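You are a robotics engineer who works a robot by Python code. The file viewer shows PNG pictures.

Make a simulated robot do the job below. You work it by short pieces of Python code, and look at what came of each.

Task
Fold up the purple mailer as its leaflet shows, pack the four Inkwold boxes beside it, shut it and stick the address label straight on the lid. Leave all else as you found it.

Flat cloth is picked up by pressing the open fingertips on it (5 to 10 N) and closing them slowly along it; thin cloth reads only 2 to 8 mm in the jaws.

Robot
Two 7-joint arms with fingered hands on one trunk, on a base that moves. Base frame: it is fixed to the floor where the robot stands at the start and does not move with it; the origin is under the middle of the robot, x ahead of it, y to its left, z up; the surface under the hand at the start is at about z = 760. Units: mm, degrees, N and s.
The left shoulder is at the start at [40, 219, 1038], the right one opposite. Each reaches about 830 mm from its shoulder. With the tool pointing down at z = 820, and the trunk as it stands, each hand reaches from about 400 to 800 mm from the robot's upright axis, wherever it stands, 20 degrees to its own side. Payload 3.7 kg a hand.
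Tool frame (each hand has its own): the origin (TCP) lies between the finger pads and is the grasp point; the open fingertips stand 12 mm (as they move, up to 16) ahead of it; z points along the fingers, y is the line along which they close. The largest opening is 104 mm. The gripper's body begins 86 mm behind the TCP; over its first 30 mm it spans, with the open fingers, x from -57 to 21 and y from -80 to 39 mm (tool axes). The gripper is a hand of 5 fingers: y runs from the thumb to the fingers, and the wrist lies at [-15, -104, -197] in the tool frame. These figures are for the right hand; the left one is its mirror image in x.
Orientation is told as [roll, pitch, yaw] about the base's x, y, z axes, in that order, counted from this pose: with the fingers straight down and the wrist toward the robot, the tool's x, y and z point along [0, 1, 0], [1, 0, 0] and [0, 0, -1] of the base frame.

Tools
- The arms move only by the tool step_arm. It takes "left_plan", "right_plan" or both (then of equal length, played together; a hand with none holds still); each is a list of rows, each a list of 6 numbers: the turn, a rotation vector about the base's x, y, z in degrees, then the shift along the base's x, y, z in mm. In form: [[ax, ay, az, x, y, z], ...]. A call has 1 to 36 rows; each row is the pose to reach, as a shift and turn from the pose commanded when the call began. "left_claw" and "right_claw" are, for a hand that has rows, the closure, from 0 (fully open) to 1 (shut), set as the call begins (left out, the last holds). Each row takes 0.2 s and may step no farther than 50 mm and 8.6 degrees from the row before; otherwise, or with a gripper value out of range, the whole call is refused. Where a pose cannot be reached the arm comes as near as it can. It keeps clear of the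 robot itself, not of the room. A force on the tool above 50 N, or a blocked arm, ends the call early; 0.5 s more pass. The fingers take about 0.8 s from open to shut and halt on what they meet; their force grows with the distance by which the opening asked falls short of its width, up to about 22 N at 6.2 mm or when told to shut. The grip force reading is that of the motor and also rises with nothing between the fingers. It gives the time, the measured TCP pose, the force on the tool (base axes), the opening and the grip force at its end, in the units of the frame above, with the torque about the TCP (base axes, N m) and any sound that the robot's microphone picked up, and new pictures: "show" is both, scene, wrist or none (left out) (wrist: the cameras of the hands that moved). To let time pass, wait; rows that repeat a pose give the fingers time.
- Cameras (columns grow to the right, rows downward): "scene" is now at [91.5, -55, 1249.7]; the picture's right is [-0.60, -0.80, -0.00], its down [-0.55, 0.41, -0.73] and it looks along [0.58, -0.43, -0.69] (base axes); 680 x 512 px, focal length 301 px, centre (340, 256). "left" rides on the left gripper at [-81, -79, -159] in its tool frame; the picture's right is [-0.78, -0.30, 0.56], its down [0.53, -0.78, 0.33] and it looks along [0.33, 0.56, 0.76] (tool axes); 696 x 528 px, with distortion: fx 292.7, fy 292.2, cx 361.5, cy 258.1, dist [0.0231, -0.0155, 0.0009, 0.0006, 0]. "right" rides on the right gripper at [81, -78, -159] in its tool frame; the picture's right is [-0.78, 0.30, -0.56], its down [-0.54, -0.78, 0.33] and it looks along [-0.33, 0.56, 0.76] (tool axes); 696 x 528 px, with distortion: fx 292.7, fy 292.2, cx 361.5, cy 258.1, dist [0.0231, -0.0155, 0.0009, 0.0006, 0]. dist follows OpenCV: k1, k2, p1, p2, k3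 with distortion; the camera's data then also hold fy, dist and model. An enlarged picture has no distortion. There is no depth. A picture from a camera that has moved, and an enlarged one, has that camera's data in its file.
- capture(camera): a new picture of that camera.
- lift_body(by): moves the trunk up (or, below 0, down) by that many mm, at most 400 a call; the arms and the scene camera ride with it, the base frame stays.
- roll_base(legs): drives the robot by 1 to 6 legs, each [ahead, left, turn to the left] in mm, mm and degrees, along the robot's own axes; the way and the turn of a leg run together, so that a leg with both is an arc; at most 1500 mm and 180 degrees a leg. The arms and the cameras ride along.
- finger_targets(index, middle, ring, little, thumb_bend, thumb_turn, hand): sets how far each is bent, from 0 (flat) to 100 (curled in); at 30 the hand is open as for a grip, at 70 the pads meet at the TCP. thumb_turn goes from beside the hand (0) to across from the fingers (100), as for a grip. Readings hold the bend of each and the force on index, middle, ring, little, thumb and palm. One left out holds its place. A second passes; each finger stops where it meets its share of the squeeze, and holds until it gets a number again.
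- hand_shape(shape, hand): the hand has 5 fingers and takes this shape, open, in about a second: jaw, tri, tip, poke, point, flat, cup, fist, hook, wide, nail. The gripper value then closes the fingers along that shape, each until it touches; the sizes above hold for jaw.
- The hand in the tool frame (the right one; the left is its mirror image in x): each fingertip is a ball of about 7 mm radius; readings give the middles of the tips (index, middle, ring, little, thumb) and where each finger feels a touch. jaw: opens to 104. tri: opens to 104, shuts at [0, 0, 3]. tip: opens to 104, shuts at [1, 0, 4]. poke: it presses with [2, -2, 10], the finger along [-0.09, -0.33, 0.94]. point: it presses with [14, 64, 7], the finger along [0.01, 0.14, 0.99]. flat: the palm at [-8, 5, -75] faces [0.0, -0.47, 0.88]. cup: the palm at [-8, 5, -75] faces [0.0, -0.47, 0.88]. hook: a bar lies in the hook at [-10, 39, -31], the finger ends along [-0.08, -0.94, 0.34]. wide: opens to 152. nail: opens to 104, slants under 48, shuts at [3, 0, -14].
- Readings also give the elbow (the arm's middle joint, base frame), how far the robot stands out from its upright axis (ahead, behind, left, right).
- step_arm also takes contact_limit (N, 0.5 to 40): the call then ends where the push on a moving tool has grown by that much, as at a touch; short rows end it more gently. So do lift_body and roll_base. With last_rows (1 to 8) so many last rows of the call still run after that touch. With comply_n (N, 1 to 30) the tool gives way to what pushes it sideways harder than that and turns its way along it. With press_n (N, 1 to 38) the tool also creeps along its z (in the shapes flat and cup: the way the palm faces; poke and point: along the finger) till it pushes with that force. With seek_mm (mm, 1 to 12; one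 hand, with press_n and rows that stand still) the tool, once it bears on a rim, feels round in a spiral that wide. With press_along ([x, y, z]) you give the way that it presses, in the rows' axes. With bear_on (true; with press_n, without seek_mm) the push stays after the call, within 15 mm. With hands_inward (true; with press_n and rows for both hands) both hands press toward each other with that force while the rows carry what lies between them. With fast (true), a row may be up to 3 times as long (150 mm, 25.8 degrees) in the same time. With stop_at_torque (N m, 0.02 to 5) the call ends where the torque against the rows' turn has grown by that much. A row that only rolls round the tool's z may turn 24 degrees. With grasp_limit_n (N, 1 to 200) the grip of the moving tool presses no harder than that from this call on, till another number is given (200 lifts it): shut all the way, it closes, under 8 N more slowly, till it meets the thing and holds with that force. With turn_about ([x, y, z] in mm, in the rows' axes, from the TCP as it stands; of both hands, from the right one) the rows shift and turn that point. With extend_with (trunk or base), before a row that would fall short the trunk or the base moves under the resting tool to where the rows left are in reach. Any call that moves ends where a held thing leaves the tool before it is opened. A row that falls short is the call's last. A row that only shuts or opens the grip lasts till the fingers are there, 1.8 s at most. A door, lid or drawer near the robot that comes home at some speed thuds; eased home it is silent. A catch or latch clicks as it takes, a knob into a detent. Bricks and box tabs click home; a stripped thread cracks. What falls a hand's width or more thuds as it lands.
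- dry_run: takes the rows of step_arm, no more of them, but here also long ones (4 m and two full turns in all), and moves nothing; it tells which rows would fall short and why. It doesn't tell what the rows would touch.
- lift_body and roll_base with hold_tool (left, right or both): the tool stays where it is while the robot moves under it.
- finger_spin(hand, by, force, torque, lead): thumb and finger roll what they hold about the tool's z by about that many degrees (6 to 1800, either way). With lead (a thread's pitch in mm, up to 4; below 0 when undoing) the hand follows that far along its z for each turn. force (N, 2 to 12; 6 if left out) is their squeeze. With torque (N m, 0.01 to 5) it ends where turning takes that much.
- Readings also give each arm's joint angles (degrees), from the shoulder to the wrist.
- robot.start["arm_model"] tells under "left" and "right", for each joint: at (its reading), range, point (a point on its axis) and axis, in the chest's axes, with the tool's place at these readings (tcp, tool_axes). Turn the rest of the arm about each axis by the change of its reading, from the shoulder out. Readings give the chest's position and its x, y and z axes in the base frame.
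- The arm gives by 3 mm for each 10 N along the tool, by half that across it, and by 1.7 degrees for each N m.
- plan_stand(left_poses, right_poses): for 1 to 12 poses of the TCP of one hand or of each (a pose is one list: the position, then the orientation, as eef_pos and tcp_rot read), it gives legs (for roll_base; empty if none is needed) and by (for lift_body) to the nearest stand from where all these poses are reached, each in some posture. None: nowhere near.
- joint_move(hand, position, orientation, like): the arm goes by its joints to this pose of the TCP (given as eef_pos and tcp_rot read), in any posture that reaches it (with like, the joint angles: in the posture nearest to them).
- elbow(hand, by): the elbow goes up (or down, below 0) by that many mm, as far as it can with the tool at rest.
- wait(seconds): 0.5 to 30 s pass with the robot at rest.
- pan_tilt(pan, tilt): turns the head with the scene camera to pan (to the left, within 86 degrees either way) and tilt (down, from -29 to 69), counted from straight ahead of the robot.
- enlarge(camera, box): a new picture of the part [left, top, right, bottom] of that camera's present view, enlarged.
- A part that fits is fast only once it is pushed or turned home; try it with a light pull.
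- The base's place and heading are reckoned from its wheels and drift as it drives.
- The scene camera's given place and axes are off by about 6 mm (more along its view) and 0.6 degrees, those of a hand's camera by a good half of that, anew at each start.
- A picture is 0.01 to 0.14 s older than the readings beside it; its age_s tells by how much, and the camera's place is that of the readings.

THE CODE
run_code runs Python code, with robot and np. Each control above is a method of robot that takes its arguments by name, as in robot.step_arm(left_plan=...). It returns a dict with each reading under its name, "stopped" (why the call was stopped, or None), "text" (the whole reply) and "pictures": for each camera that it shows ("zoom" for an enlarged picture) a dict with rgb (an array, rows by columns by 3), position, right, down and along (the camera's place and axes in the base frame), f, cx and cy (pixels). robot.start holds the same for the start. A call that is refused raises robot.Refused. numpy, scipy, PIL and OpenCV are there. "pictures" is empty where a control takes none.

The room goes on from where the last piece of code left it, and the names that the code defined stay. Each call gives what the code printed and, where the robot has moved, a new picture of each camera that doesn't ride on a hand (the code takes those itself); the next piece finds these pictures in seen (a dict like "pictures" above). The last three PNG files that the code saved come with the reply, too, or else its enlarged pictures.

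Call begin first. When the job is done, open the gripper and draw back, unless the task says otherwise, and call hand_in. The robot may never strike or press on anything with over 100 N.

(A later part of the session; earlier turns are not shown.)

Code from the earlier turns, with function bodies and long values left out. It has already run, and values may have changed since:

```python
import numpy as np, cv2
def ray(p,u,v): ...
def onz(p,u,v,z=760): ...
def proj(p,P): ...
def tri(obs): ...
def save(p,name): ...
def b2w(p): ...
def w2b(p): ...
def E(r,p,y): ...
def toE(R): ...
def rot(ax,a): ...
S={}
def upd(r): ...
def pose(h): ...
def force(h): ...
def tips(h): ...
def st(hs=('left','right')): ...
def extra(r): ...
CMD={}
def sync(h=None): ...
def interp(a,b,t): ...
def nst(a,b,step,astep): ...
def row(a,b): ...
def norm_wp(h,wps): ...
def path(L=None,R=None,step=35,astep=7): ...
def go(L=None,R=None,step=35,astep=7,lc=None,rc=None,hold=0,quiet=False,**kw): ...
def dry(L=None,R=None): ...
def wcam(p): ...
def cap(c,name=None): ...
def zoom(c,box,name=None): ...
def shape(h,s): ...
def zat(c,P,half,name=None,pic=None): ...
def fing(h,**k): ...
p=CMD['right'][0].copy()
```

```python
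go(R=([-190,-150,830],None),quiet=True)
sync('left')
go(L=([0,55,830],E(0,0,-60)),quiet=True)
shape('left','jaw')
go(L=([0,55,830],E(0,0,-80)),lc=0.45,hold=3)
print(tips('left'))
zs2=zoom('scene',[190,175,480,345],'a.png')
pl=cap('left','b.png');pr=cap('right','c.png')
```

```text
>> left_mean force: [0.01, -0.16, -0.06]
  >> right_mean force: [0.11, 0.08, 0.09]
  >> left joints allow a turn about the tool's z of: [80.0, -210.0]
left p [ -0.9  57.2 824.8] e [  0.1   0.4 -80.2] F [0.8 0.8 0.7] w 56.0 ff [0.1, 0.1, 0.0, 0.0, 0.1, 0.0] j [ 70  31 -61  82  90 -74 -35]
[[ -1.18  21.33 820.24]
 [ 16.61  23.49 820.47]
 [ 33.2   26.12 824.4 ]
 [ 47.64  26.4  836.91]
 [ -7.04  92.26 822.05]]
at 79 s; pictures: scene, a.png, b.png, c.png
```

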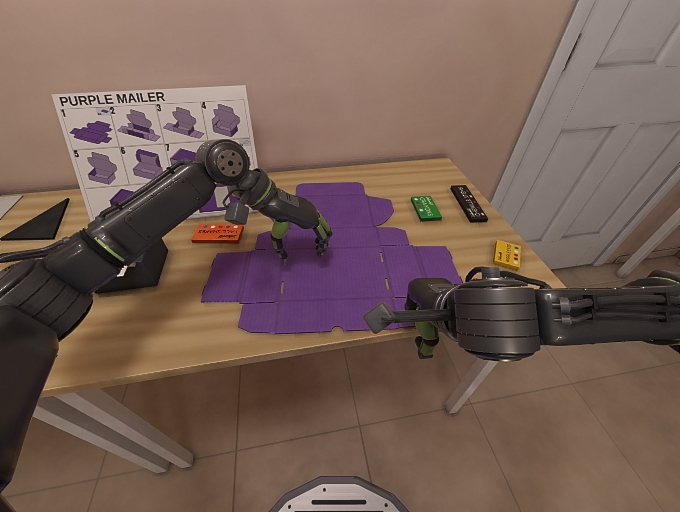

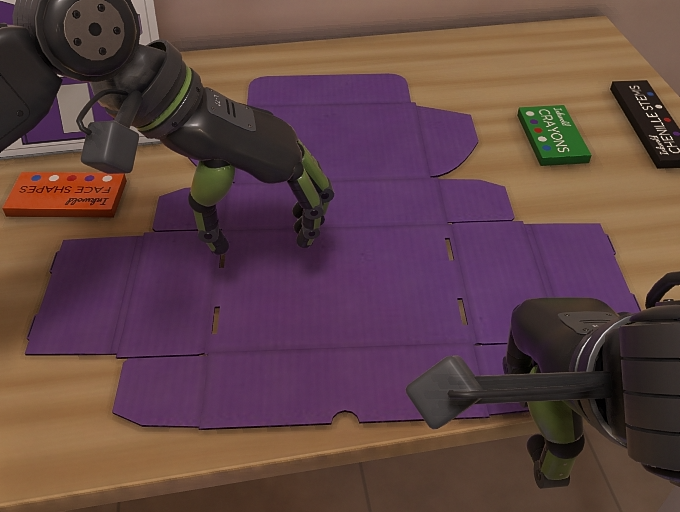

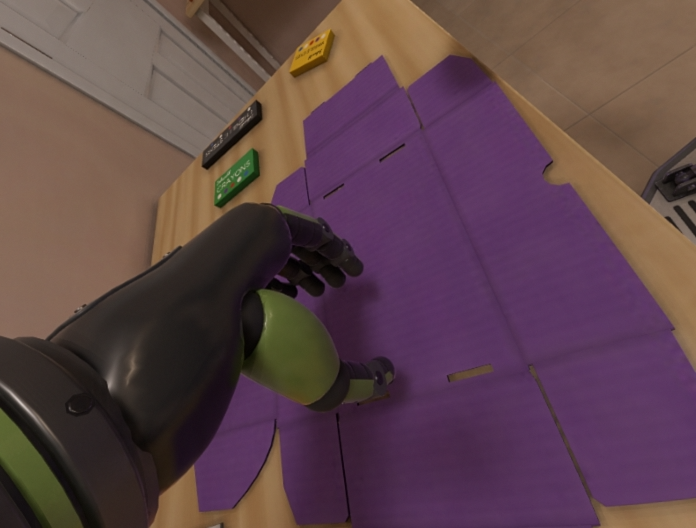

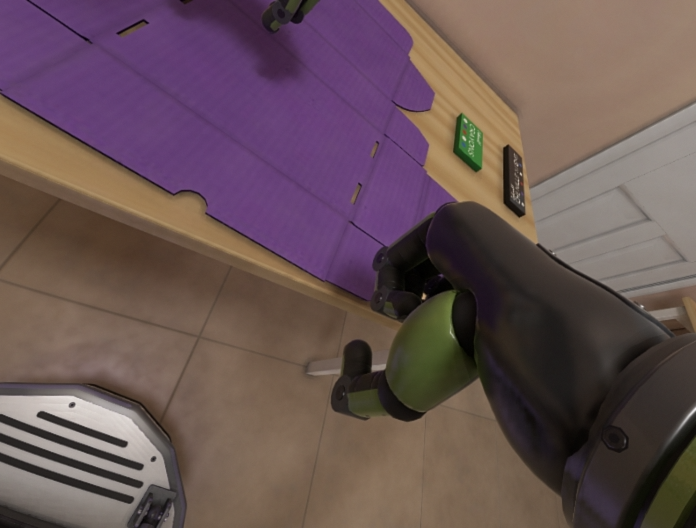

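```python
for n,(u,v) in dict(bFL=(206,353),bFR=(474,343),bBR=(448,225),inLf=(26,354),inLb=(64,240),inRb=(599,223)).items(): print(n,onz(zs2,u,v,762).round(1))
go(L=([12,20,785],E(0,0,-77.5)),quiet=True)
go(L=([12,20,765],None),step=3,contact_limit=3)
go(L=(None,),hold=4,press_n=10)
print(tips('left'))
p=CMD['left'][0]
go(L=(p+[-45,0,0],E(0,0,-80)),step=6,hold=2,press_n=10,bear_on=True)
zs2=zoom('scene',[190,175,480,365],'a.png')
```

```text
bFL [-69.7 105.3 762. ]
bFR [ -64.6 -122.3  762. ]
bBR [  82.2 -117.6  762. ]
inLf [-67.1 256.9 762. ]
inLb [ 69.8 261.  762. ]
inRb [  81.5 -269.5  762. ]
  >> left_touch: [[-9.9, 38.7, 12.5], [6.5, 35.1, 11.9], -, -, -]
  >> left joints allow a turn about the tool's z of: [60.0, -190.0]
  >> stopped in row 4 (left hand): the force on the tool changed by as much as was asked; the commanded pose now lies on the row's line, as far along as the tool got
left p [ 10.3  22.5 775. ] e [  0.2   0.5 -77.4] F [-0.1  0.2  1.6] w 56.4 ff [0.3, 0.5, 0.0, 0.0, 0.0, 0.0] j [ 67  25 -64  77  85 -69 -33]
STOPPED: stopped in row 4 (left hand): the force on the tool changed by as much as was asked; the commanded pose now lies on the row's line, as far along as the tool got
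  >> left_mean force: [0.71, 0.96, 7.92]
  >> left_touch: [[-9.4, 39.3, 12.5], [7.4, 34.7, 11.8], -, -, [-4.0, -41.2, 11.6]]
  >> right_mean force: [-0.01, 0.03, -0.12]
  >> left joints allow a turn about the tool's z of: [60.0, -190.0]
left p [ 10.9  21.2 773.6] e [  0.4  -0.1 -77.3] F [ 0.3  1.7 11.2] w 58.7 ff [6.1, 2.3, 0.0, 0.0, 2.8, 0.1] j [ 67  25 -63  77  85 -68 -33]
[[ 13.58 -15.32 770.13]
 [ 29.39 -10.42 769.64]
 [ 46.47  -8.11 773.66]
 [ 60.79  -7.01 786.26]
 [  2.62  56.53 769.93]]
  >> left_mean force: [3.35, -2.24, 9.92]
  >> left_still pressing with: 10
  >> left_touch: [[-9.4, 37.3, 10.9], [7.8, 33.9, 10.7], -, -, [-2.5, -39.5, 11.2]]
  >> right_mean force: [0.15, -0.45, -0.41]
  >> left joints allow a turn about the tool's z of: [130.0, -200.0]
left p [-32.6  20.3 774.9] e [  0.2   0.1 -80.1] F [ 4.5 -0.1  9.4] w 54.8 ff [4.3, 2.6, 0.1, 0.1, 2.7, 0.0] j [ 64  29 -63  88  84 -68 -29]
at 85 s; pictures: scene, a.png
```

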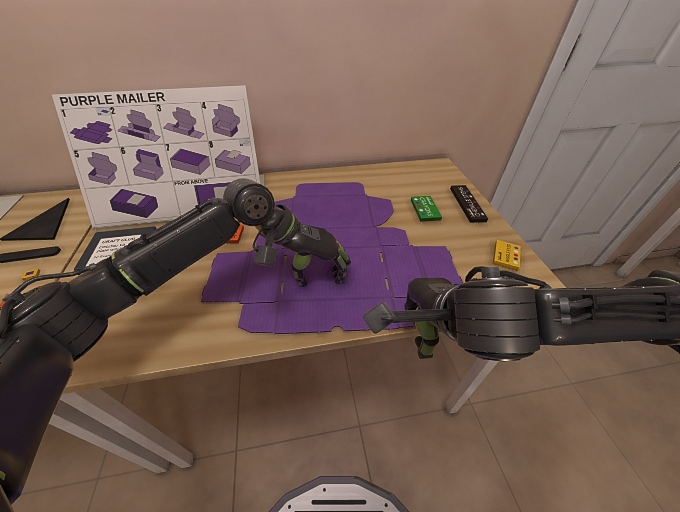

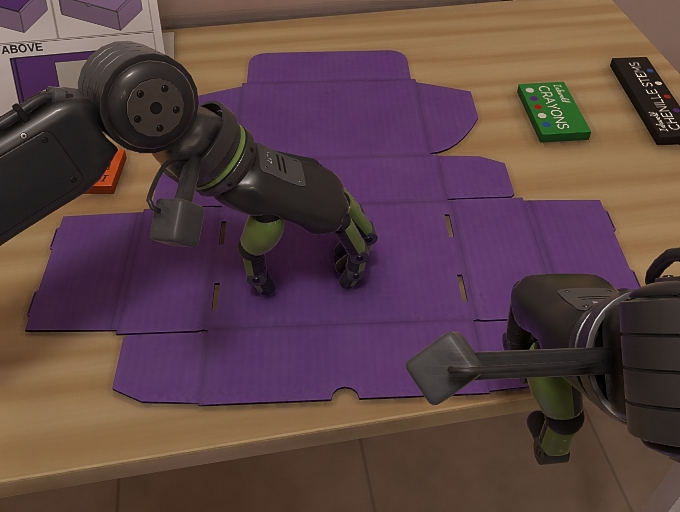

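```python
def at(h,tp,P,R):
    # TCP pose that puts tool point tp at P
    return (np.array(P,float)-R@np.array(tp,float),R)
def Ey(yaw,pitch=0,roll=0): return E(roll,pitch,yaw)
go(L=([-20,40,820],None),quiet=True)
shape('left','flat'); upd(robot.wait(seconds=0.7)); print(S['left_fingertips'])
mt=np.array(S['left_fingertips'][1])
R=Ey(-80,15)
go(L=at('left',mt,[25,-10,790],R))
print(tips('left'))
go(L=at('left',mt,[25,-10,760],R),step=3,contact_limit=3)
go(L=(None,),hold=4,press_n=8,press_along=[0,0,-1])
print(tips('left'),S['left_fingertips'])
```

```text
[[-11.4, 94.3, -20.7], [11.1, 105.2, -20.2], [32.7, 97.8, -24.5], [55.2, 75.6, -36.2], [-42.2, 57.0, -46.8]]
  >> left joints allow a turn about the tool's z of: [70.0, -200.0]
  !! off by left 8.3
left p [ -7.6  96.4 790.7] e [ -0.4  15.3 -79.9] F [-0.3 -0.2  0.1] w 0.0 ff [0.0, 0.1, 0.0, 0.0, 0.0, 0.1] j [ 72  30 -66  80  84 -83 -33]
[[ -1.97   0.22 787.11]
 [ 22.23  -6.79 782.35]
 [ 42.55   4.14 787.89]
 [ 61.47  25.   805.3 ]
 [-35.72  23.67 822.43]]
  >> left_touch: [-, [10.8, 107.7, -13.6], -, -, -]
  >> left joints allow a turn about the tool's z of: [70.0, -200.0]
  >> stopped in row 7 (left hand): the force on the tool changed by as much as was asked; the commanded pose now lies on the row's line, as far along as the tool got
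left p [ -7.1  93.4 776.9] e [ -0.4  15.  -79.9] F [0.1 0.8 2.4] w 0.0 ff [0.0, 2.1, 0.0, 0.0, 0.0, 0.0] j [ 71  29 -66  79  83 -82 -33]
STOPPED: stopped in row 7 (left hand): the force on the tool changed by as much as was asked; the commanded pose now lies on the row's line, as far along as the tool got
  >> left_mean force: [0.57, 2.19, 4.92]
  >> left_touch: [-, [11.2, 108.2, -17.2], -, -, -]
  >> right_mean force: [0.04, -0.18, -0.09]
  >> left joints allow a turn about the tool's z of: [70.0, -200.0]
left p [ -7.5  93.9 774.6] e [ -0.3  14.6 -79.7] F [-0.9  1.7  5.1] w 0.0 ff [0.0, 5.7, 0.1, 0.1, 0.0, 0.0] j [ 70  29 -66  79  83 -81 -34]
[[ -1.64  -2.27 772.16]
 [ 22.39 -13.14 768.24]
 [ 42.86   1.8  773.06]
 [ 61.65  22.92 790.29]
 [-35.6   21.49 807.07]] [[-11.5, 93.2, -21.7], [10.2, 108.7, -21.8], [33.0, 96.8, -23.8], [55.2, 75.6, -36.2], [-40.8, 55.9, -47.9]]
at 91 s; pictures: scene
```

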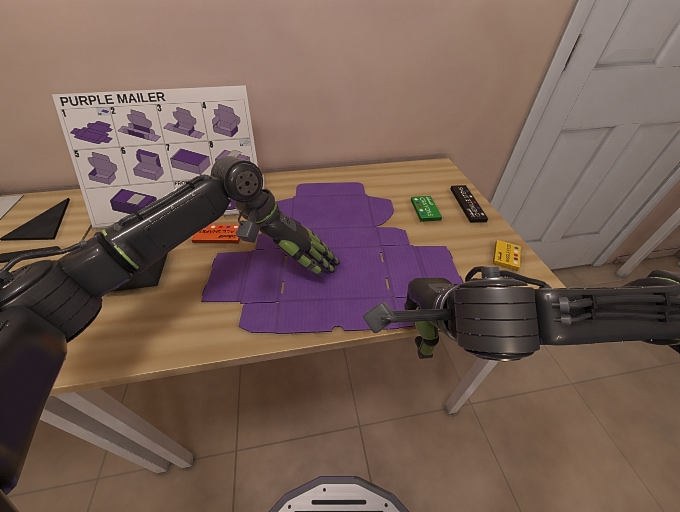

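```python
p,R=CMD['left']
go(L=(p+[-45,0,0],None),step=6,hold=2,press_n=7,press_along=[0,0,-1])
print(tips('left')[1])
zs2=zoom('scene',[190,175,480,365],'a.png')
```

```text
>> left_mean force: [1.68, -1.69, 7.45]
  >> left_touch: [-, [8.5, 108.4, -15.4], -, -, -]
  >> right_mean force: [-0.07, -0.39, 0.09]
  >> left joints allow a turn about the tool's z of: [140.0, -200.0]
left p [-48.5  91.9 773.2] e [ -0.   13.9 -79.2] F [ 3.1 -1.   7.5] w 0.0 ff [0.1, 7.6, 0.0, 0.0, 0.0, 0.1] j [ 67  34 -66  92  81 -80 -26]
[-19.79 -12.24 767.05]
at 94 s; pictures: scene, a.png
```

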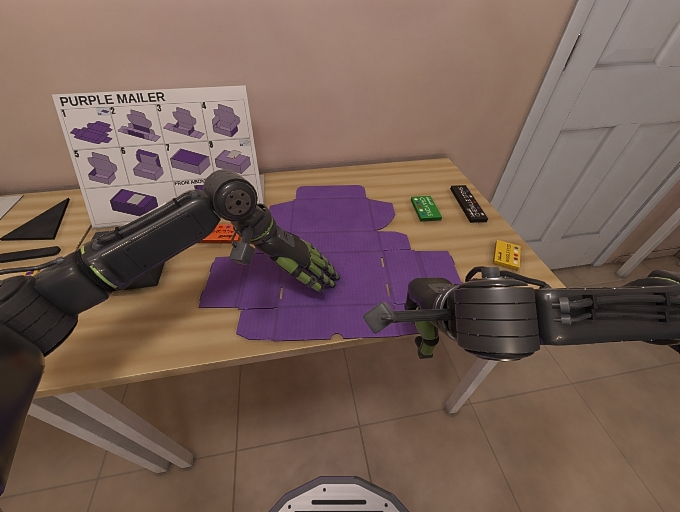

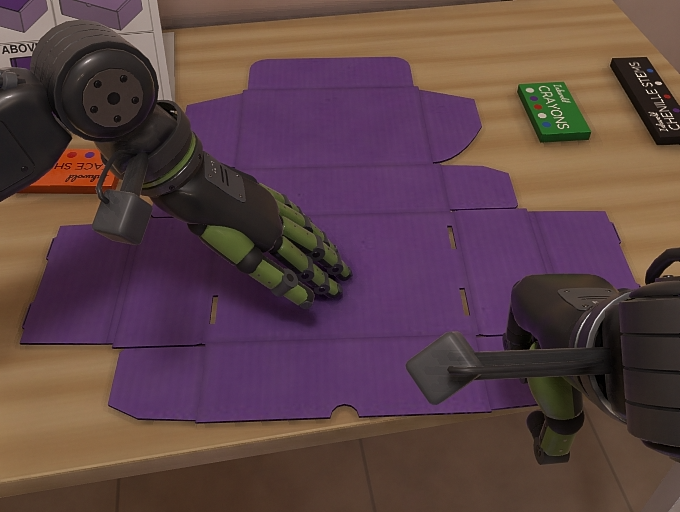

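```python
p,R=CMD['left']
go(L=(p+[0,0,50],None),quiet=True)
shape('left','jaw')
go(L=([0,40,800],Ey(-85,0)),lc=0.35,hold=3,quiet=True)
go(L=([0,40,780],None),quiet=True)
go(L=([0,40,765],None),step=3,contact_limit=3,quiet=True)
go(L=(None,),hold=5,press_n=14,bear_on=True)
print(tips('left'))
go(R=([-170,-140,810],None),quiet=True)
pr=cap('right','a.png'); pl=cap('left','b.png')
zr=zat('right',[-150,-70,762],110,'c.png')
```

```text
>> left_mean force: [-0.38, 1.11, 11.26]
  >> left_still pressing with: 14
  >> left_touch: [[-10.3, 43.8, 11.3], [8.7, 39.5, 11.7], -, -, -]
  >> right_mean force: [0.12, -0.05, 0.01]
  >> left joints allow a turn about the tool's z of: [70.0, -210.0]
left p [ -1.2  39.7 774.2] e [  0.2   0.1 -85.7] F [-0.4  0.4 14.1] w 67.5 ff [0.5, 13.7, 0.1, 0.1, 0.0, 0.1] j [ 65  26 -59  76  88 -74 -44]
[[ -3.62  -1.29 770.31]
 [ 12.18   0.6  770.07]
 [ 29.38  -0.22 774.02]
 [ 43.27  -0.2  787.07]
 [ -4.15  80.4  771.77]]
at 101 s; pictures: scene, a.png, b.png, c.png
```

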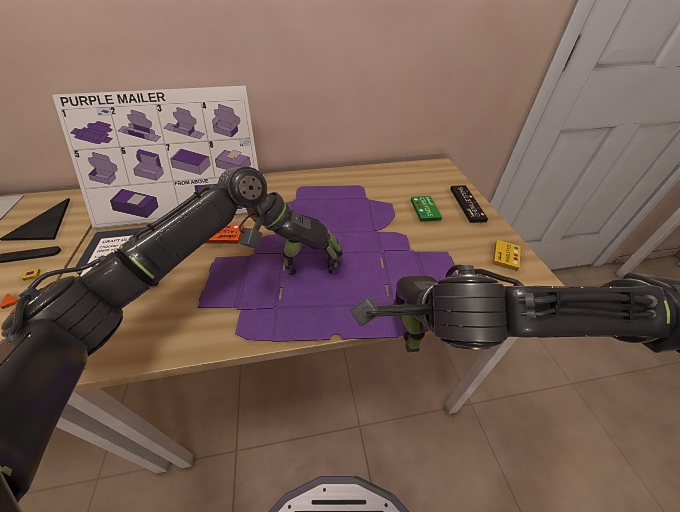

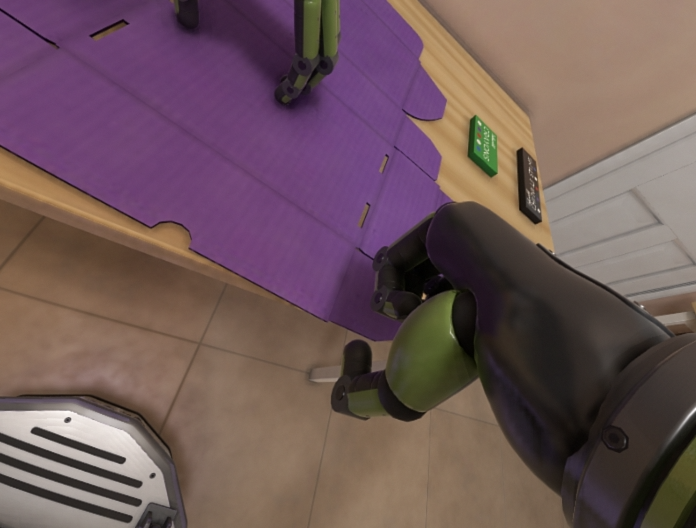

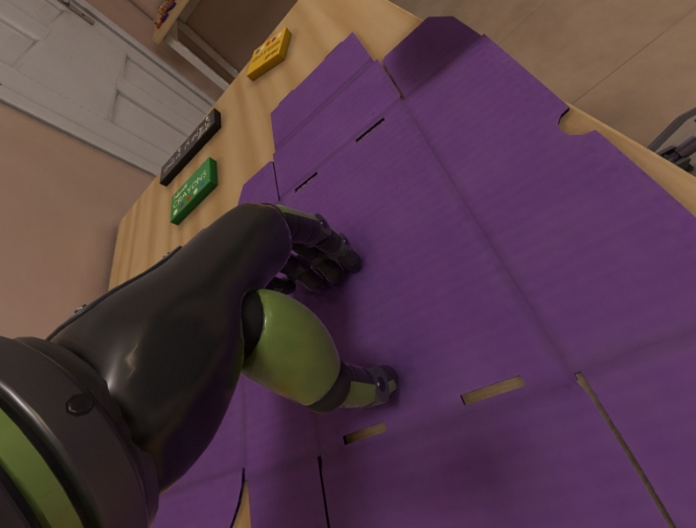

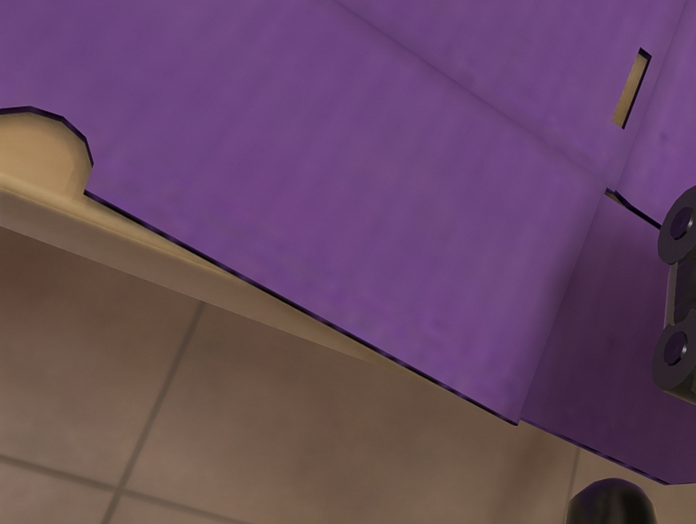

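```python
for n,(u,v,z) in dict(corner=(517,422,768),notch=(85,192,768),crease=(607,190,762),crease2=(340,5,762),tab1=(0,192,758),tab2=(215,272,758)).items(): print(n,onz(zr,u,v,z).round(1))
print(tri([(pr,327,322),(pl,485,35)]))
print(tri([(pr,358,249),(pl,402,98)]))
print(tri([(pr,190,247),(pl,571,108)]))
```

```text
corner [-165.4 -120.3  768. ]
notch [-168.   -19.9  768. ]
crease [ -90.7 -121.9  762. ]
crease2 [-91.1 -36.9 762. ]
tab1 [-172.5   -7.   758. ]
tab2 [-165.5  -47.7  758. ]
(array([-161.3 , -124.44,  761.87]), [2.4985304020108283, 2.4985304020108896])
(array([ -87.97, -125.99,  762.75]), [3.1501829760310436, 3.1501829760310507])
(array([-163.03,  -20.4 ,  762.14]), [2.078111573373021, 2.07811157337298])
at 101 s; pictures: none, as the robot has not moved
```

```python
go(R=([-170,-130,850],None),quiet=True)
fing('right',index=2,middle=2,ring=2,little=2); upd(robot.wait(seconds=2)); print(S['right_fingertips'],S['right_bend'])
th=np.array(S['right_fingertips'][4])
R=Ey(10,-20)
dry(R=[at('right',th,[-190,-108,790],R),at('right',th,[-190,-108,745],R),at('right',th,[-165,-108,745],R),at('right',th,[-100,-90,820],R)])
go(R=[at('right',th,[-190,-108,800],R),at('right',th,[-190,-108,746],R)],step=20)
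print(tips('right'))
go(R=at('right',th,[-160,-108,746],R),step=3,contact_limit=2)
print(tips('right')[4])
cap('left','a.png');cap('right','b.png')
```

```text
[[9.3, 59.0, -8.7], [-9.9, 67.0, -6.7], [-29.6, 57.0, -13.0], [-45.7, 46.4, -25.8], [1.0, -28.2, -15.7]] [34.0, 26.0, 33.0, 44.0, 44.0, 100.0]
every row is in reach
right fingertips at the last pose, as now bent (base frame): [[382.0, -563.0, 833.0], [383.0, -583.0, 834.0], [365.0, -597.0, 835.0], [345.0, -607.0, 844.0], [302.0, -538.0, 809.0]]
  >> left_still pressing with: 14
  >> left_touch: [-, [8.2, 41.3, 12.7], -, -, -]
  >> right joints allow a turn about the tool's z of: [70.0, -90.0]
  !! off by right 18.1
right p [-149.8  -91.1  730.9] e [  0.1 -20.1   9.8] F [-0.5 -0.8 -0.2] w 103.2 ff [0.1, 0.0, 0.1, 0.1, 0.0, 0.1] j [  61   41 -102  136   -4  -86   92]
[[ -74.61  -67.02  779.44]
 [ -62.85  -86.69  774.11]
 [ -72.16 -108.71  772.75]
 [ -89.56 -131.93  780.65]
 [-181.36  -95.6   735.95]]
  >> left_still pressing with: 14
  >> left_touch: [-, [7.8, 41.3, 11.9], -, -, -]
  >> right_touch: [-, -, -, -, [1.2, -22.0, -15.1]]
  >> right joints allow a turn about the tool's z of: [40.0, -80.0]
  >> stopped in row 8 (right hand): the force on the tool changed by as much as was asked; the commanded pose now lies on the row's line, as far along as the tool got
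right p [-130.5  -90.3  728.8] e [  0.1 -20.1   9.8] F [-1.6 -0.4  0.5] w 108.6 ff [0.0, 0.1, 0.1, 0.0, 1.0, 0.0] j [  62   41 -100  133   -2  -83   92]
STOPPED: stopped in row 8 (right hand): the force on the tool changed by as much as was asked; the commanded pose now lies on the row's line, as far along as the tool got
[-162.94  -95.45  733.19]
at 111 s; pictures: scene, a.png, b.png
```

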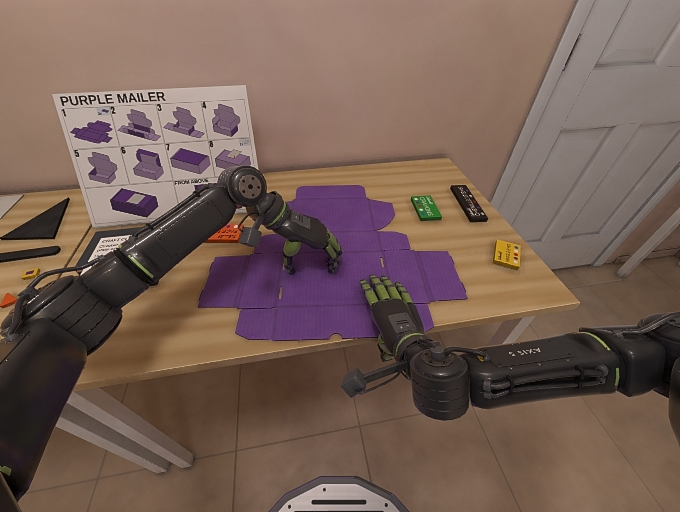

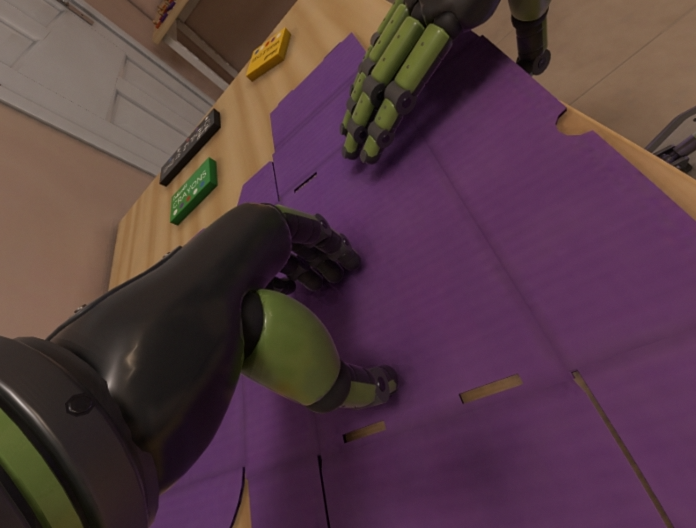

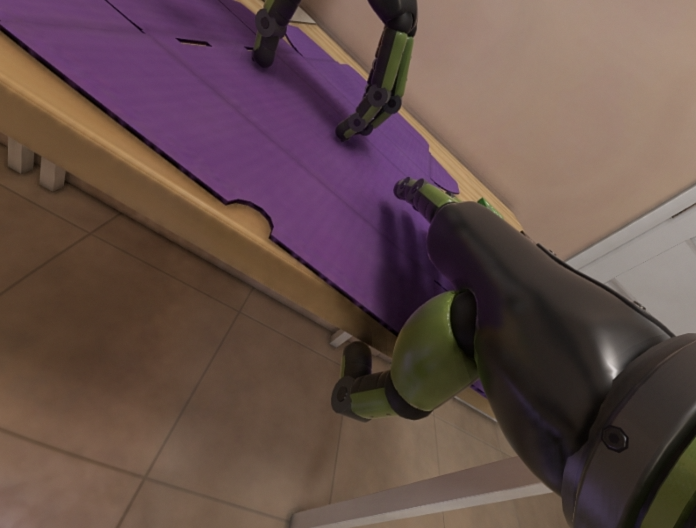

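```python
def mv(L=None,R=None,tol=1.5,**kw):
    # free-air move with resync and one correction
    hs=[h for h,w in (('left',L),('right',R)) if w is not None]
    tg={h:norm_wp(h,w) for h,w in (('left',L),('right',R)) if w is not None}
    for h in hs: sync(h)
    q=kw.pop('quiet',False)
    r=go(L=tg.get('left'),R=tg.get('right'),quiet=True,**kw)
    for it in range(2):
        if r['stopped']: break
        err={h:np.linalg.norm(pose(h)[0]-tg[h][-1][0]) for h in hs}
        if max(err.values())<tol: break
        if max(err.values())>25: print('!! far off',err); extra(r); break
        for h in hs: sync(h)
        r=go(L=tg['left'][-1] if 'left' in tg else None,R=tg['right'][-1] if 'right' in tg else None,quiet=True,step=8)
    if not q or r['stopped']: st(hs)
    return r
def extra(r):
    for l in r['text'].split('\n'):
        k=l.split(':')[0]
        if k not in robot.start and 'joints allow' not in l and 'mean force' not in l and 'still pressing' not in l and not l.startswith('stopped in row'): print('  >>',l)
sync('right');R=CMD['right'][1]
go(R=[at('right',th,[-162.5,-108,735],R),at('right',th,[-161.5,-108,752],R)],step=3,contact_limit=5)
print(tips('right')[4])
go(R=[at('right',th,[-161,-108,762],R),at('right',th,[-155,-108,770],R),at('right',th,[-148,-108,774],R)],step=3,contact_limit=8)
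print(tips('right')[4])
cap('left','a.png');cap('right','b.png')
```

```text
>> left_touch: [-, [8.6, 41.1, 11.8], -, -, -]
  >> right_touch: [-, -, -, -, [-1.9, -23.6, -6.0]]
right p [-129.1 -104.1  747.1] e [  0.1 -20.1   9.8] F [-1.2  0.4  0.3] w 108.3 ff [0.0, 0.1, 0.0, 0.1, 0.4, 0.0] j [ 64  44 -98 136   1 -82  90]
[-161.67 -108.82  752.72]
  >> left_touch: [-, [7.6, 41.2, 11.9], -, -, -]
  >> right_touch: [-, -, -, -, [-1.0, -29.0, -10.1]]
right p [-125.2 -102.5  763.6] e [  0.2 -20.2   9.7] F [-4.9 -1.1 -2.1] w 111.6 ff [0.0, 0.0, 0.1, 0.0, 5.7, 0.0] j [ 66  44 -96 137   4 -83  89]
STOPPED: stopped in row 10 (right hand): the force on the tool changed by as much as was asked; the commanded pose now lies on the row's line, as far along as the tool got
[-159.66 -107.69  765.28]
at 116 s; pictures: scene, a.png, b.png
```

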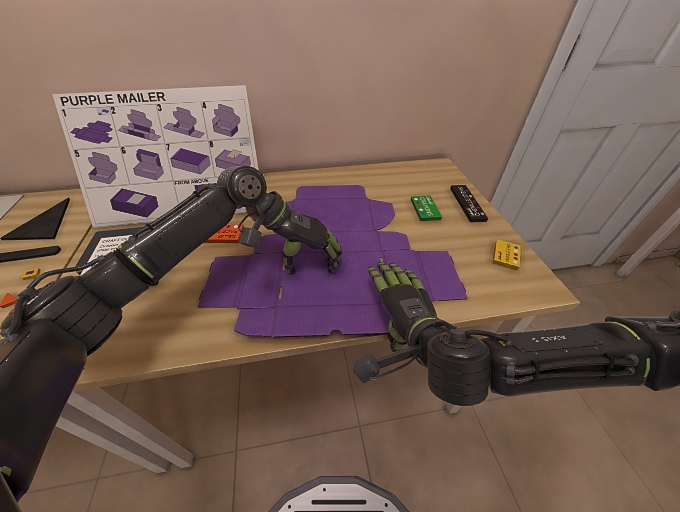

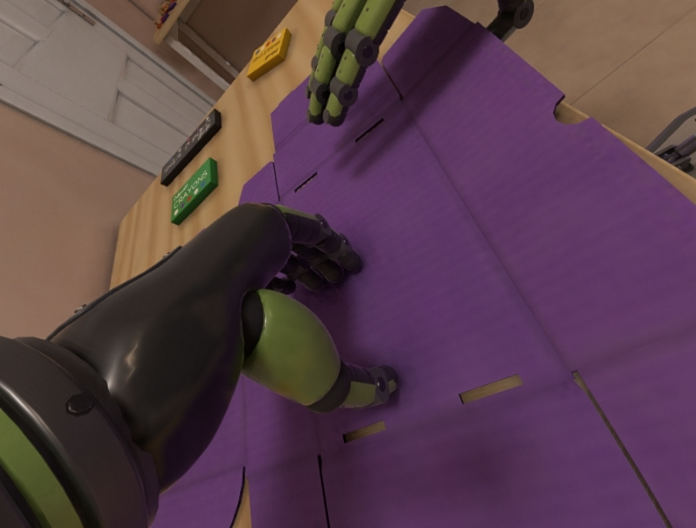

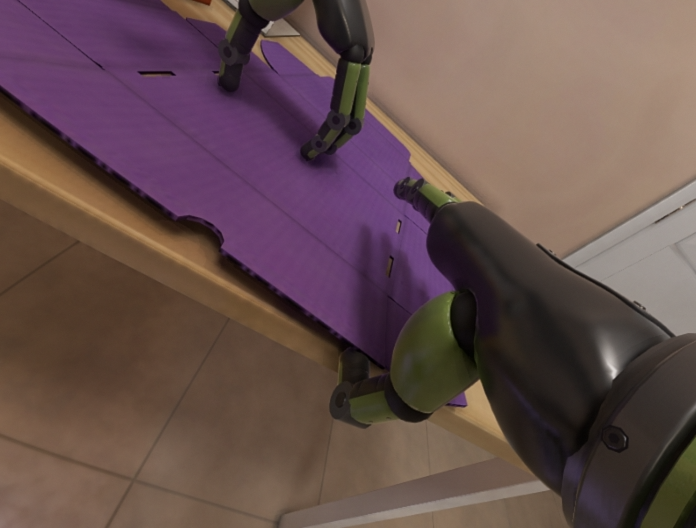

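```python
print(S['right_fingertips'][4])
p=CMD['right'][0].copy()
for d in ([-1,0,6],[1,0,13],[4,0,20]):
    go(R=(p+d,None),step=3); print(tips('right')[4])
cap('left','a.png');cap('right','b.png')
```

```text
[0.7, -32.1, -13.6]
  >> left_touch: [-, [7.9, 40.9, 12.0], -, -, -]
  >> right_touch: [-, -, -, -, [1.4, -27.3, -18.7]]
right p [-125.2 -103.4  766.4] e [  0.2 -20.3   9.7] F [-1.2 -0.  -3. ] w 110.6 ff [0.0, 0.1, 0.0, 0.1, 3.4, 0.0] j [ 66  44 -96 138   4 -83  88]
[-158.05 -108.26  769.06]
  >> left_touch: [[-9.7, 43.9, 11.9], [7.1, 41.4, 12.3], -, -, -]
  >> right_touch: [-, -, -, -, [0.8, -25.9, -19.0]]
right p [-124.4 -103.7  775.4] e [  0.1 -20.3   9.7] F [-0.7 -0.8 -4.3] w 110.0 ff [0.0, 0.0, 0.1, 0.1, 4.0, 0.1] j [ 67  44 -95 138   6 -84  88]
[-157.26 -108.56  778.05]
  >> left_touch: [-, [6.9, 40.7, 11.5], -, -, -]
  >> right_touch: [-, -, -, -, [0.1, -25.9, -18.3]]
right p [-122.1 -103.2  784.1] e [  0.2 -20.3   9.7] F [-1.6 -0.5 -3.7] w 110.3 ff [0.0, 0.0, 0.0, 0.0, 4.0, 0.0] j [ 68  44 -94 138   8 -84  87]
[-154.97 -108.09  786.76]
at 119 s; pictures: scene, a.png, b.png
```

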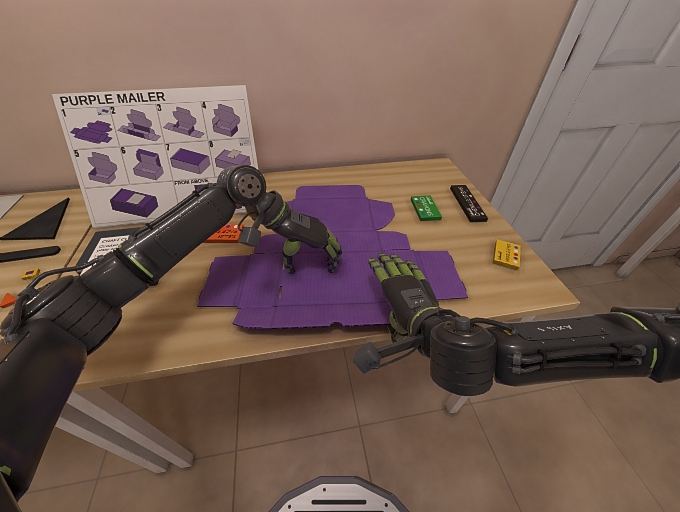

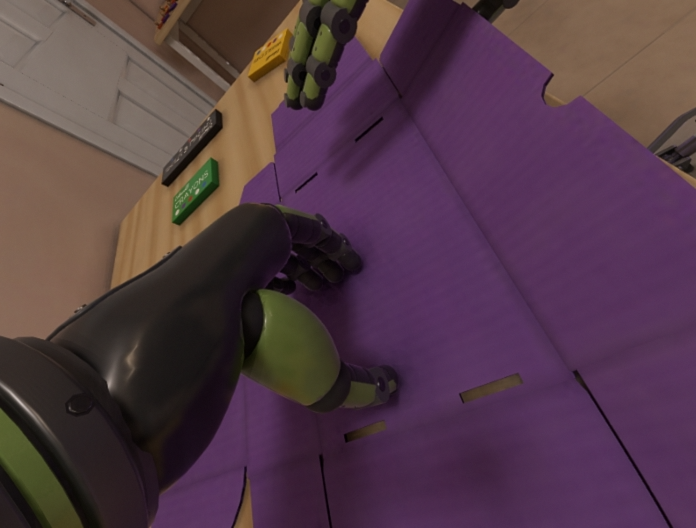

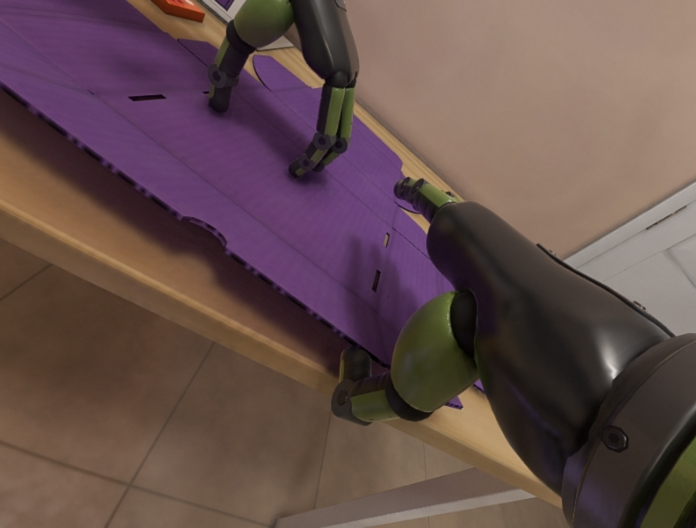

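```python
R=CMD['right'][1]
def arcp(cx,cz,r,phi,y): return [cx-r*np.cos(np.radians(phi)),y,cz+r*np.sin(np.radians(phi))]
for ph in (27,45,65,85,105):
    pts=[at('right',th,arcp(-90,761,60,q,-100),R) for q in ([ph] if ph==27 else [ph-10,ph])]
    r=go(R=pts,step=5,quiet=True,contact_limit=10)
    print(ph,tips('right')[4],force('right'),force('left'),r['stopped'])
    if r['stopped']: break
cap('left','a.png')
go(R=at('right',th,[-140,-100,820],R),step=10)
cap('left','b.png');cap('right','c.png')
```

```text
27 [-146.55 -105.18  784.92] [-4.29 -2.   -3.1 ] [-0.23  1.86 13.3 ] None
45 [-136.28 -103.65  800.42] [-5.09 -2.62 -2.4 ] [ 1.85  1.76 12.9 ] None
65 [-118.42 -102.36  812.75] [-4.2  -0.65 -1.  ] [ 2.19  1.03 12.8 ] None
85 [ -99.02 -100.86  818.95] [-4.31 -2.73 -0.6 ] [ 2.47  0.02 12.8 ] None
105 [ -77.95 -100.38  818.66] [-4.55  1.03 -0.1 ] [ 2.43  0.47 12.3 ] None
  >> left_touch: [-, [8.3, 41.8, 11.5], -, -, -]
right p [-109.   -98.9  815.5] e [  0.1 -20.2   9.6] F [0.2 0.1 0.2] w 107.9 ff [0.0, 0.0, 0.0, 0.0, 0.0, 0.0] j [ 72  43 -90 138  15 -85  86]
at 128 s; pictures: scene, a.png, b.png, c.png
```

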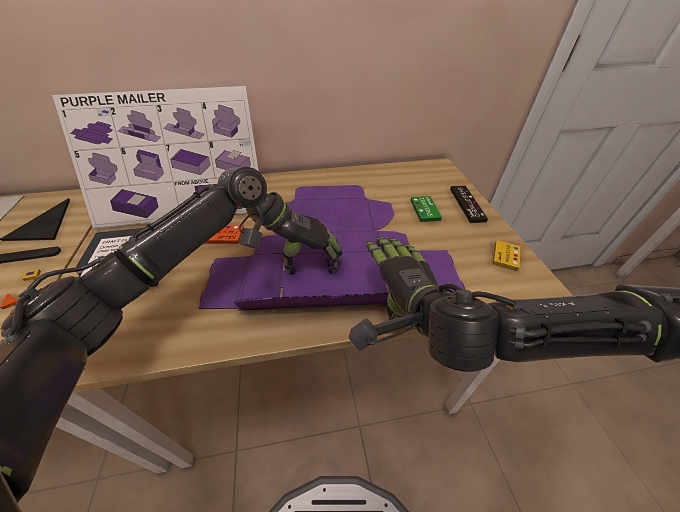

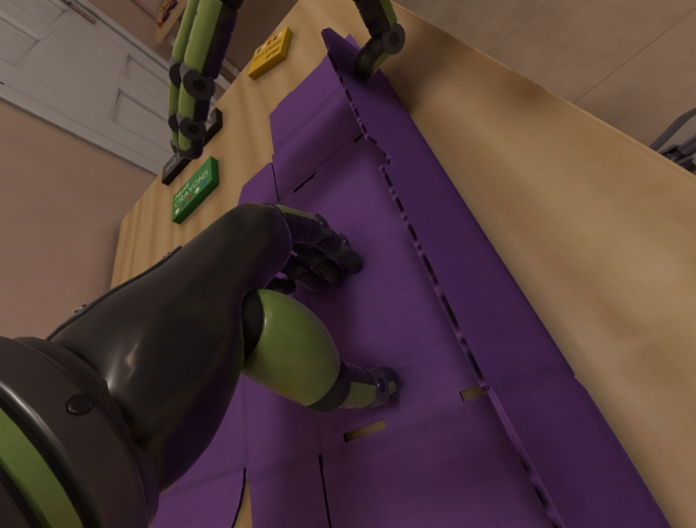

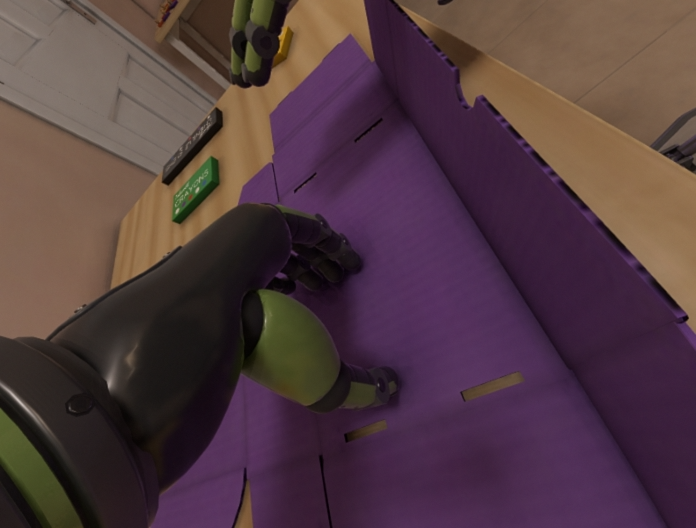

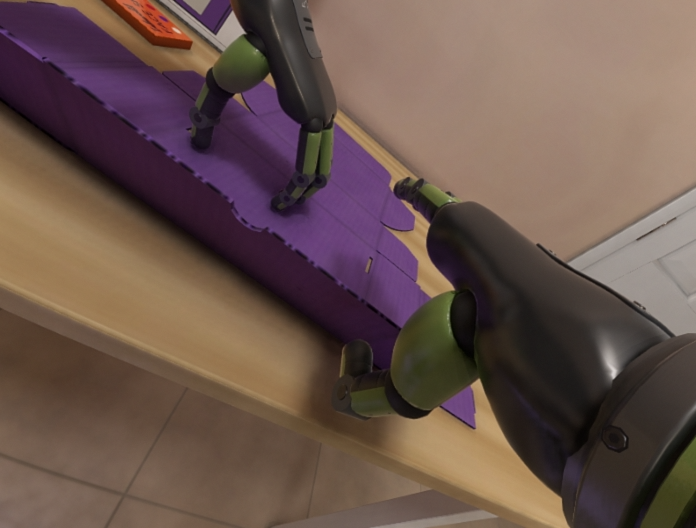

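```python
def hinge(p,u,v,C,ax,r,ref,nrm=(0,0,1)):
    # intersect pixel ray with cylinder radius r about line (C,ax); angle from ref toward nrm
    o,d=ray(p,u,v);ax=np.array(ax,float);ax/=np.linalg.norm(ax);C=np.array(C,float)
    o2=(o-C)-((o-C)@ax)*ax;d2=d-(d@ax)*ax
    a=d2@d2;b=2*o2@d2;c=o2@o2-r*r;D=b*b-4*a*c
    if D<0: return None
    out=[]
    for t in((-b-D**.5)/2/a,(-b+D**.5)/2/a):
        q=o2+t*d2; out.append((round(float(np.degrees(np.arctan2(q@np.array(nrm),q@np.array(ref)))),1),(o+t*d).round(1)))
    return out
pl=cap('left');pr=cap('right');ps=cap('scene')
print(onz(pl,570,368,762),onz(pl,402,108,762))
print(hinge(pl,686,321,[-88,0,761],[0,1,0],71,[-1,0,0]))
print(hinge(pl,480,97,[-88,0,761],[0,1,0],71,[-1,0,0]))
print(tri([(pl,480,97),(pr,233,200)]),tri([(pl,457,68),(pr,270,230)]))
```

```text
[-87.43 104.38 762.  ] [ -79.59 -119.14  762.  ]
[(66.9, array([-115.9,  104.9,  826.3])), (-36.7, array([-144.9,   98.2,  718.5]))]
[(69.6, array([-112.8,   -2.2,  827.5])), (-42.3, array([-140.5, -126.3,  713.2]))]
(array([-113.21,    1.04,  828.8 ]), [1.5696346100251928, 1.5696346100251581]) (array([-113.55,  -24.08,  828.88]), [1.6216483985665393, 1.6216483985665366])
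at 128 s; pictures: none, as the robot has not moved
```

```python
R=Ey(10,-5)
mv(R=[at('right',th,[-128,-80,818],R)])
def fw_over(phis,y=-80,cx=-88):
    for ph in phis:
        r=go(R=[at('right',th,arcp(cx,761,60,q,y),R) for q in (ph-10,ph)],step=6,quiet=True,contact_limit=10)
        t=tips('right')[4]
        print(ph,t,round(np.degrees(np.arctan2(t[2]-761,cx-t[0])),1),force('right'),force('left'),r['stopped'])
        if r['stopped']: break
fw_over((80,100,115,127))
pl=cap('left','a.png')
go(R=[at('right',th,arcp(-88,761,60,q,-80),R) for q in (110,90,70,55)],step=10,quiet=True)
pl2=cap('left','b.png')
```

```text
right p [-98.7 -76.  806.2] e [-0.1 -5.2 10.1] F [1.  0.3 0.1] w 107.9 ff [0.1, 0.0, 0.1, 0.0, 0.1, 0.0] j [ 76  36 -85 127  38 -85  79]
80 [-99.41 -80.78 820.9 ] 79.2 [-1.85 -0.82  0.3 ] [ 1.97  0.06 14.5 ] None
100 [-81.73 -79.72 820.49] 96.0 [-2.69  1.26  0.3 ] [ 2.12 -0.55 14.5 ] None
115 [-64.15 -79.7  814.53] 114.0 [-5.05  0.12  1.  ] [ 2.79 -0.48 13.8 ] None
127 [-54.91 -78.82 806.98] 125.7 [-6.26  1.48  2.4 ] [ 1.61  0.07 12.4 ] None
at 137 s; pictures: scene, a.png, b.png
```

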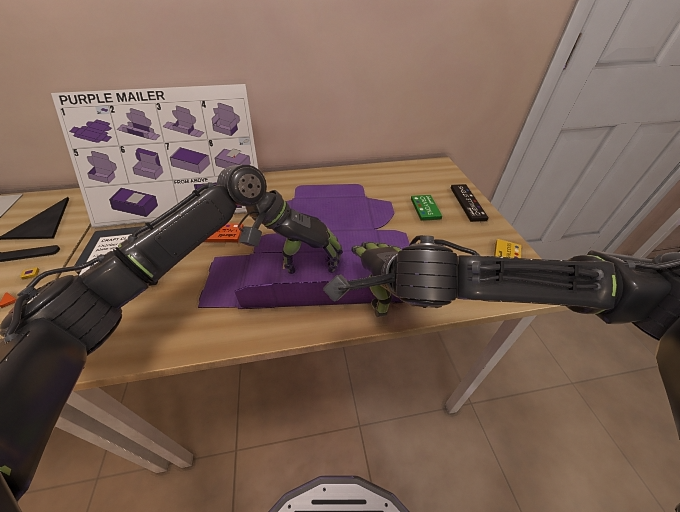

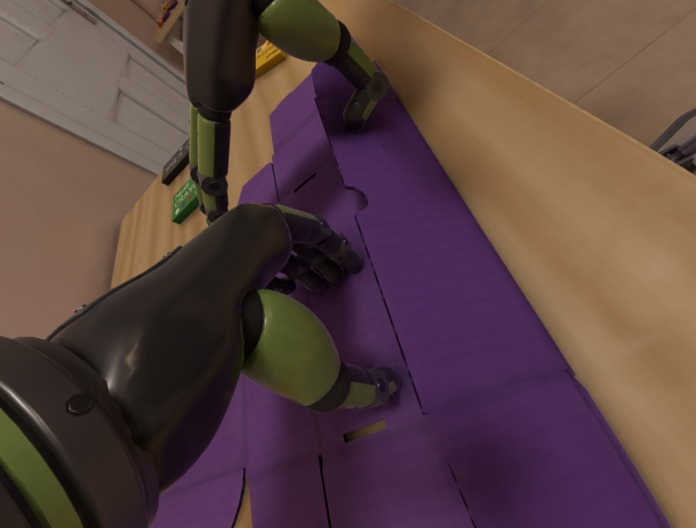

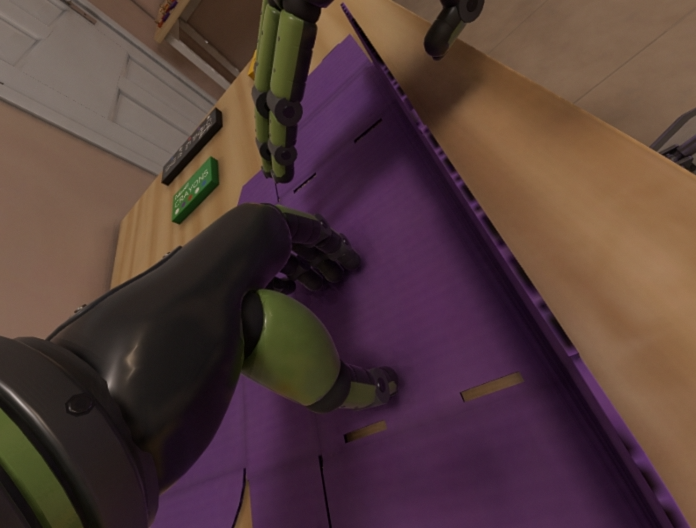

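```python
print(hinge(pl,424,415,[-88,0,761],[0,1,0],72,[-1,0,0]))
print(hinge(pl2,577,354,[-88,0,761],[0,1,0],72,[-1,0,0]))
mv(R=([-120,-300,900],Ey(30,0)))
zs2=zoom('scene',[190,175,480,345],'a.png')
for n,(u,v) in dict().items(): print(n,onz(zs2,u,v,762).round(1))
pr=cap('right','b.png')
```

```text
[(140.7, array([-32.2, 107. , 806.6])), (171.4, array([-16.8, 105.8, 771.8]))]
[(87.6, array([-91. , 104.6, 832.9])), (-83.9, array([-95.7,  94.9, 689.4]))]
right p [-118.5 -299.8  899.1] e [ 0.   0.5 30. ] F [-0.5  0.3  0.1] w 107.8 ff [0.0, 0.0, 0.0, 0.0, 0.1, 0.0] j [ 82  79 -70 121  88 -65  12]
at 141 s; pictures: scene, a.png, b.png
```

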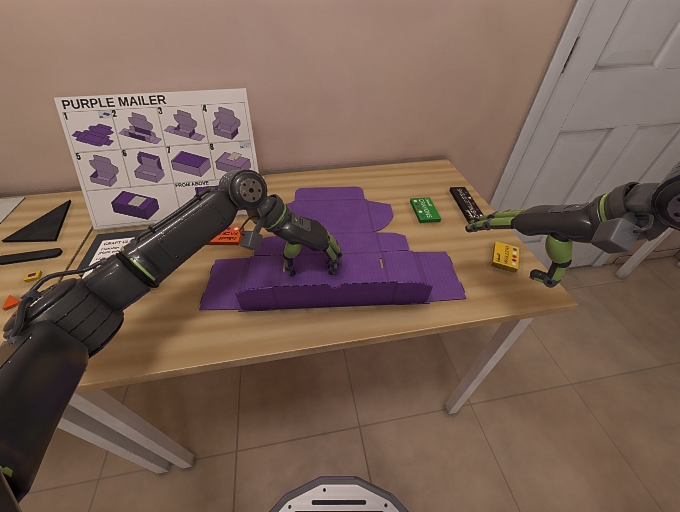

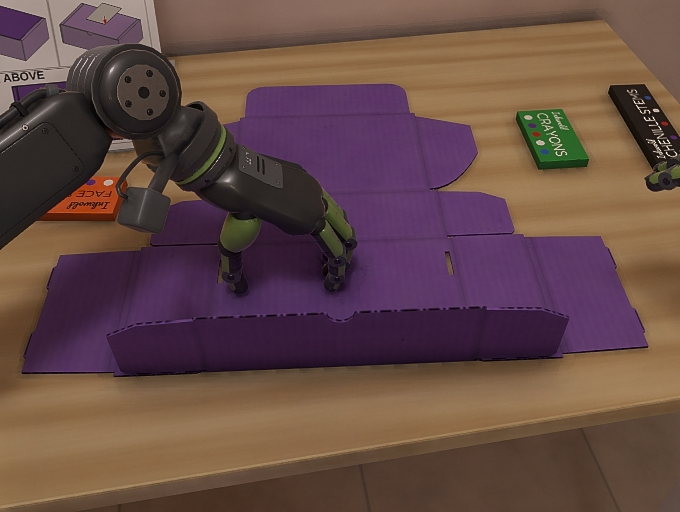

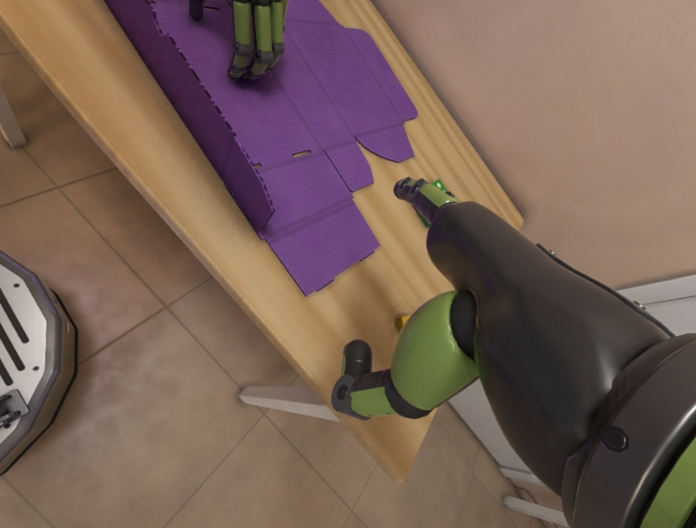

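```python
for n,(u,v) in dict(bBR=(452,235),earBR1=(514,233),earBR2=(503,198),earBR3=(478,193),lidR=(430,189),dust0=(455,180),dust1=(477,153),dust2=(470,125),dust3=(414,117),tuckR=(405,87),tuckL=(250,88),inRb=(601,237),inRf=(648,347),inLf=(22,373),inLb=(61,256)).items(): print(n,onz(zs2,u,v,762).round(1))
for n,(u,v) in dict(g1=(516,111),g2=(562,109),g3=(588,159),g4=(538,161)).items(): print(n,onz(zs2,u,v,774).round(1))
for n,(u,v) in dict(dust1=(399,162),dust2=(414,155),lidR=(357,141),earBR1=(353,192),earBR2=(373,181),inRb=(380,246),inRf=(307,296)).items(): print('R',n,onz(pr,u,v,762).round(1))
R=Ey(75,-20)
dry(R=[at('right',th,[185,-195,820],R),at('right',th,[190,-195,770],R),at('right',th,[195,-150,770],R),at('right',th,[165,-150,860],rot('y',-40)@R)])
```

```text
bBR [  72.8 -121.8  762. ]
earBR1 [  74.1 -184.3  762. ]
earBR2 [ 127.4 -182.5  762. ]
earBR3 [ 136.  -157.4  762. ]
lidR [ 143.8 -107.1  762. ]
dust0 [ 158.1 -135.7  762. ]
dust1 [ 205.  -166.6  762. ]
dust2 [ 259.1 -166.4  762. ]
dust3 [ 277.1 -101.3  762. ]
tuckR [343.1 -95.6 762. ]
tuckL [345.7 100.9 762. ]
inRb [  66.3 -269.8  762. ]
inRf [ -69.3 -273.3  762. ]
inLf [-83.4 257.3 762. ]
inLb [ 52.9 261.1 762. ]
g1 [ 269.1 -221.1  774. ]
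g2 [ 271.9 -276.5  774. ]
g3 [ 175.9 -282.5  774. ]
g4 [ 173.7 -227.2  774. ]
R dust1 [ 204.9 -169.   762. ]
R dust2 [ 255.9 -166.   762. ]
R lidR [ 138.3 -115.2  762. ]
R earBR1 [  71.9 -188.   762. ]
R earBR2 [ 121.3 -183.6  762. ]
R inRb [  61.6 -273.9  762. ]
R inRf [ -74.9 -277.9  762. ]
right hand would fall short: row 1, 2, 3, 4 (row 1: the arm is stretched; short by 62.0 mm and 8.0 degrees; another posture of the arm reaches the last pose; with extend_with the robot looks for a place from which the rows are in reach)
right fingertips at the last pose, as now bent (base frame): [[526.0, -634.0, 908.0], [545.0, -641.0, 922.0], [548.0, -659.0, 935.0], [539.0, -687.0, 948.0], [480.0, -736.0, 859.0]]
at 141 s; pictures: scene
```

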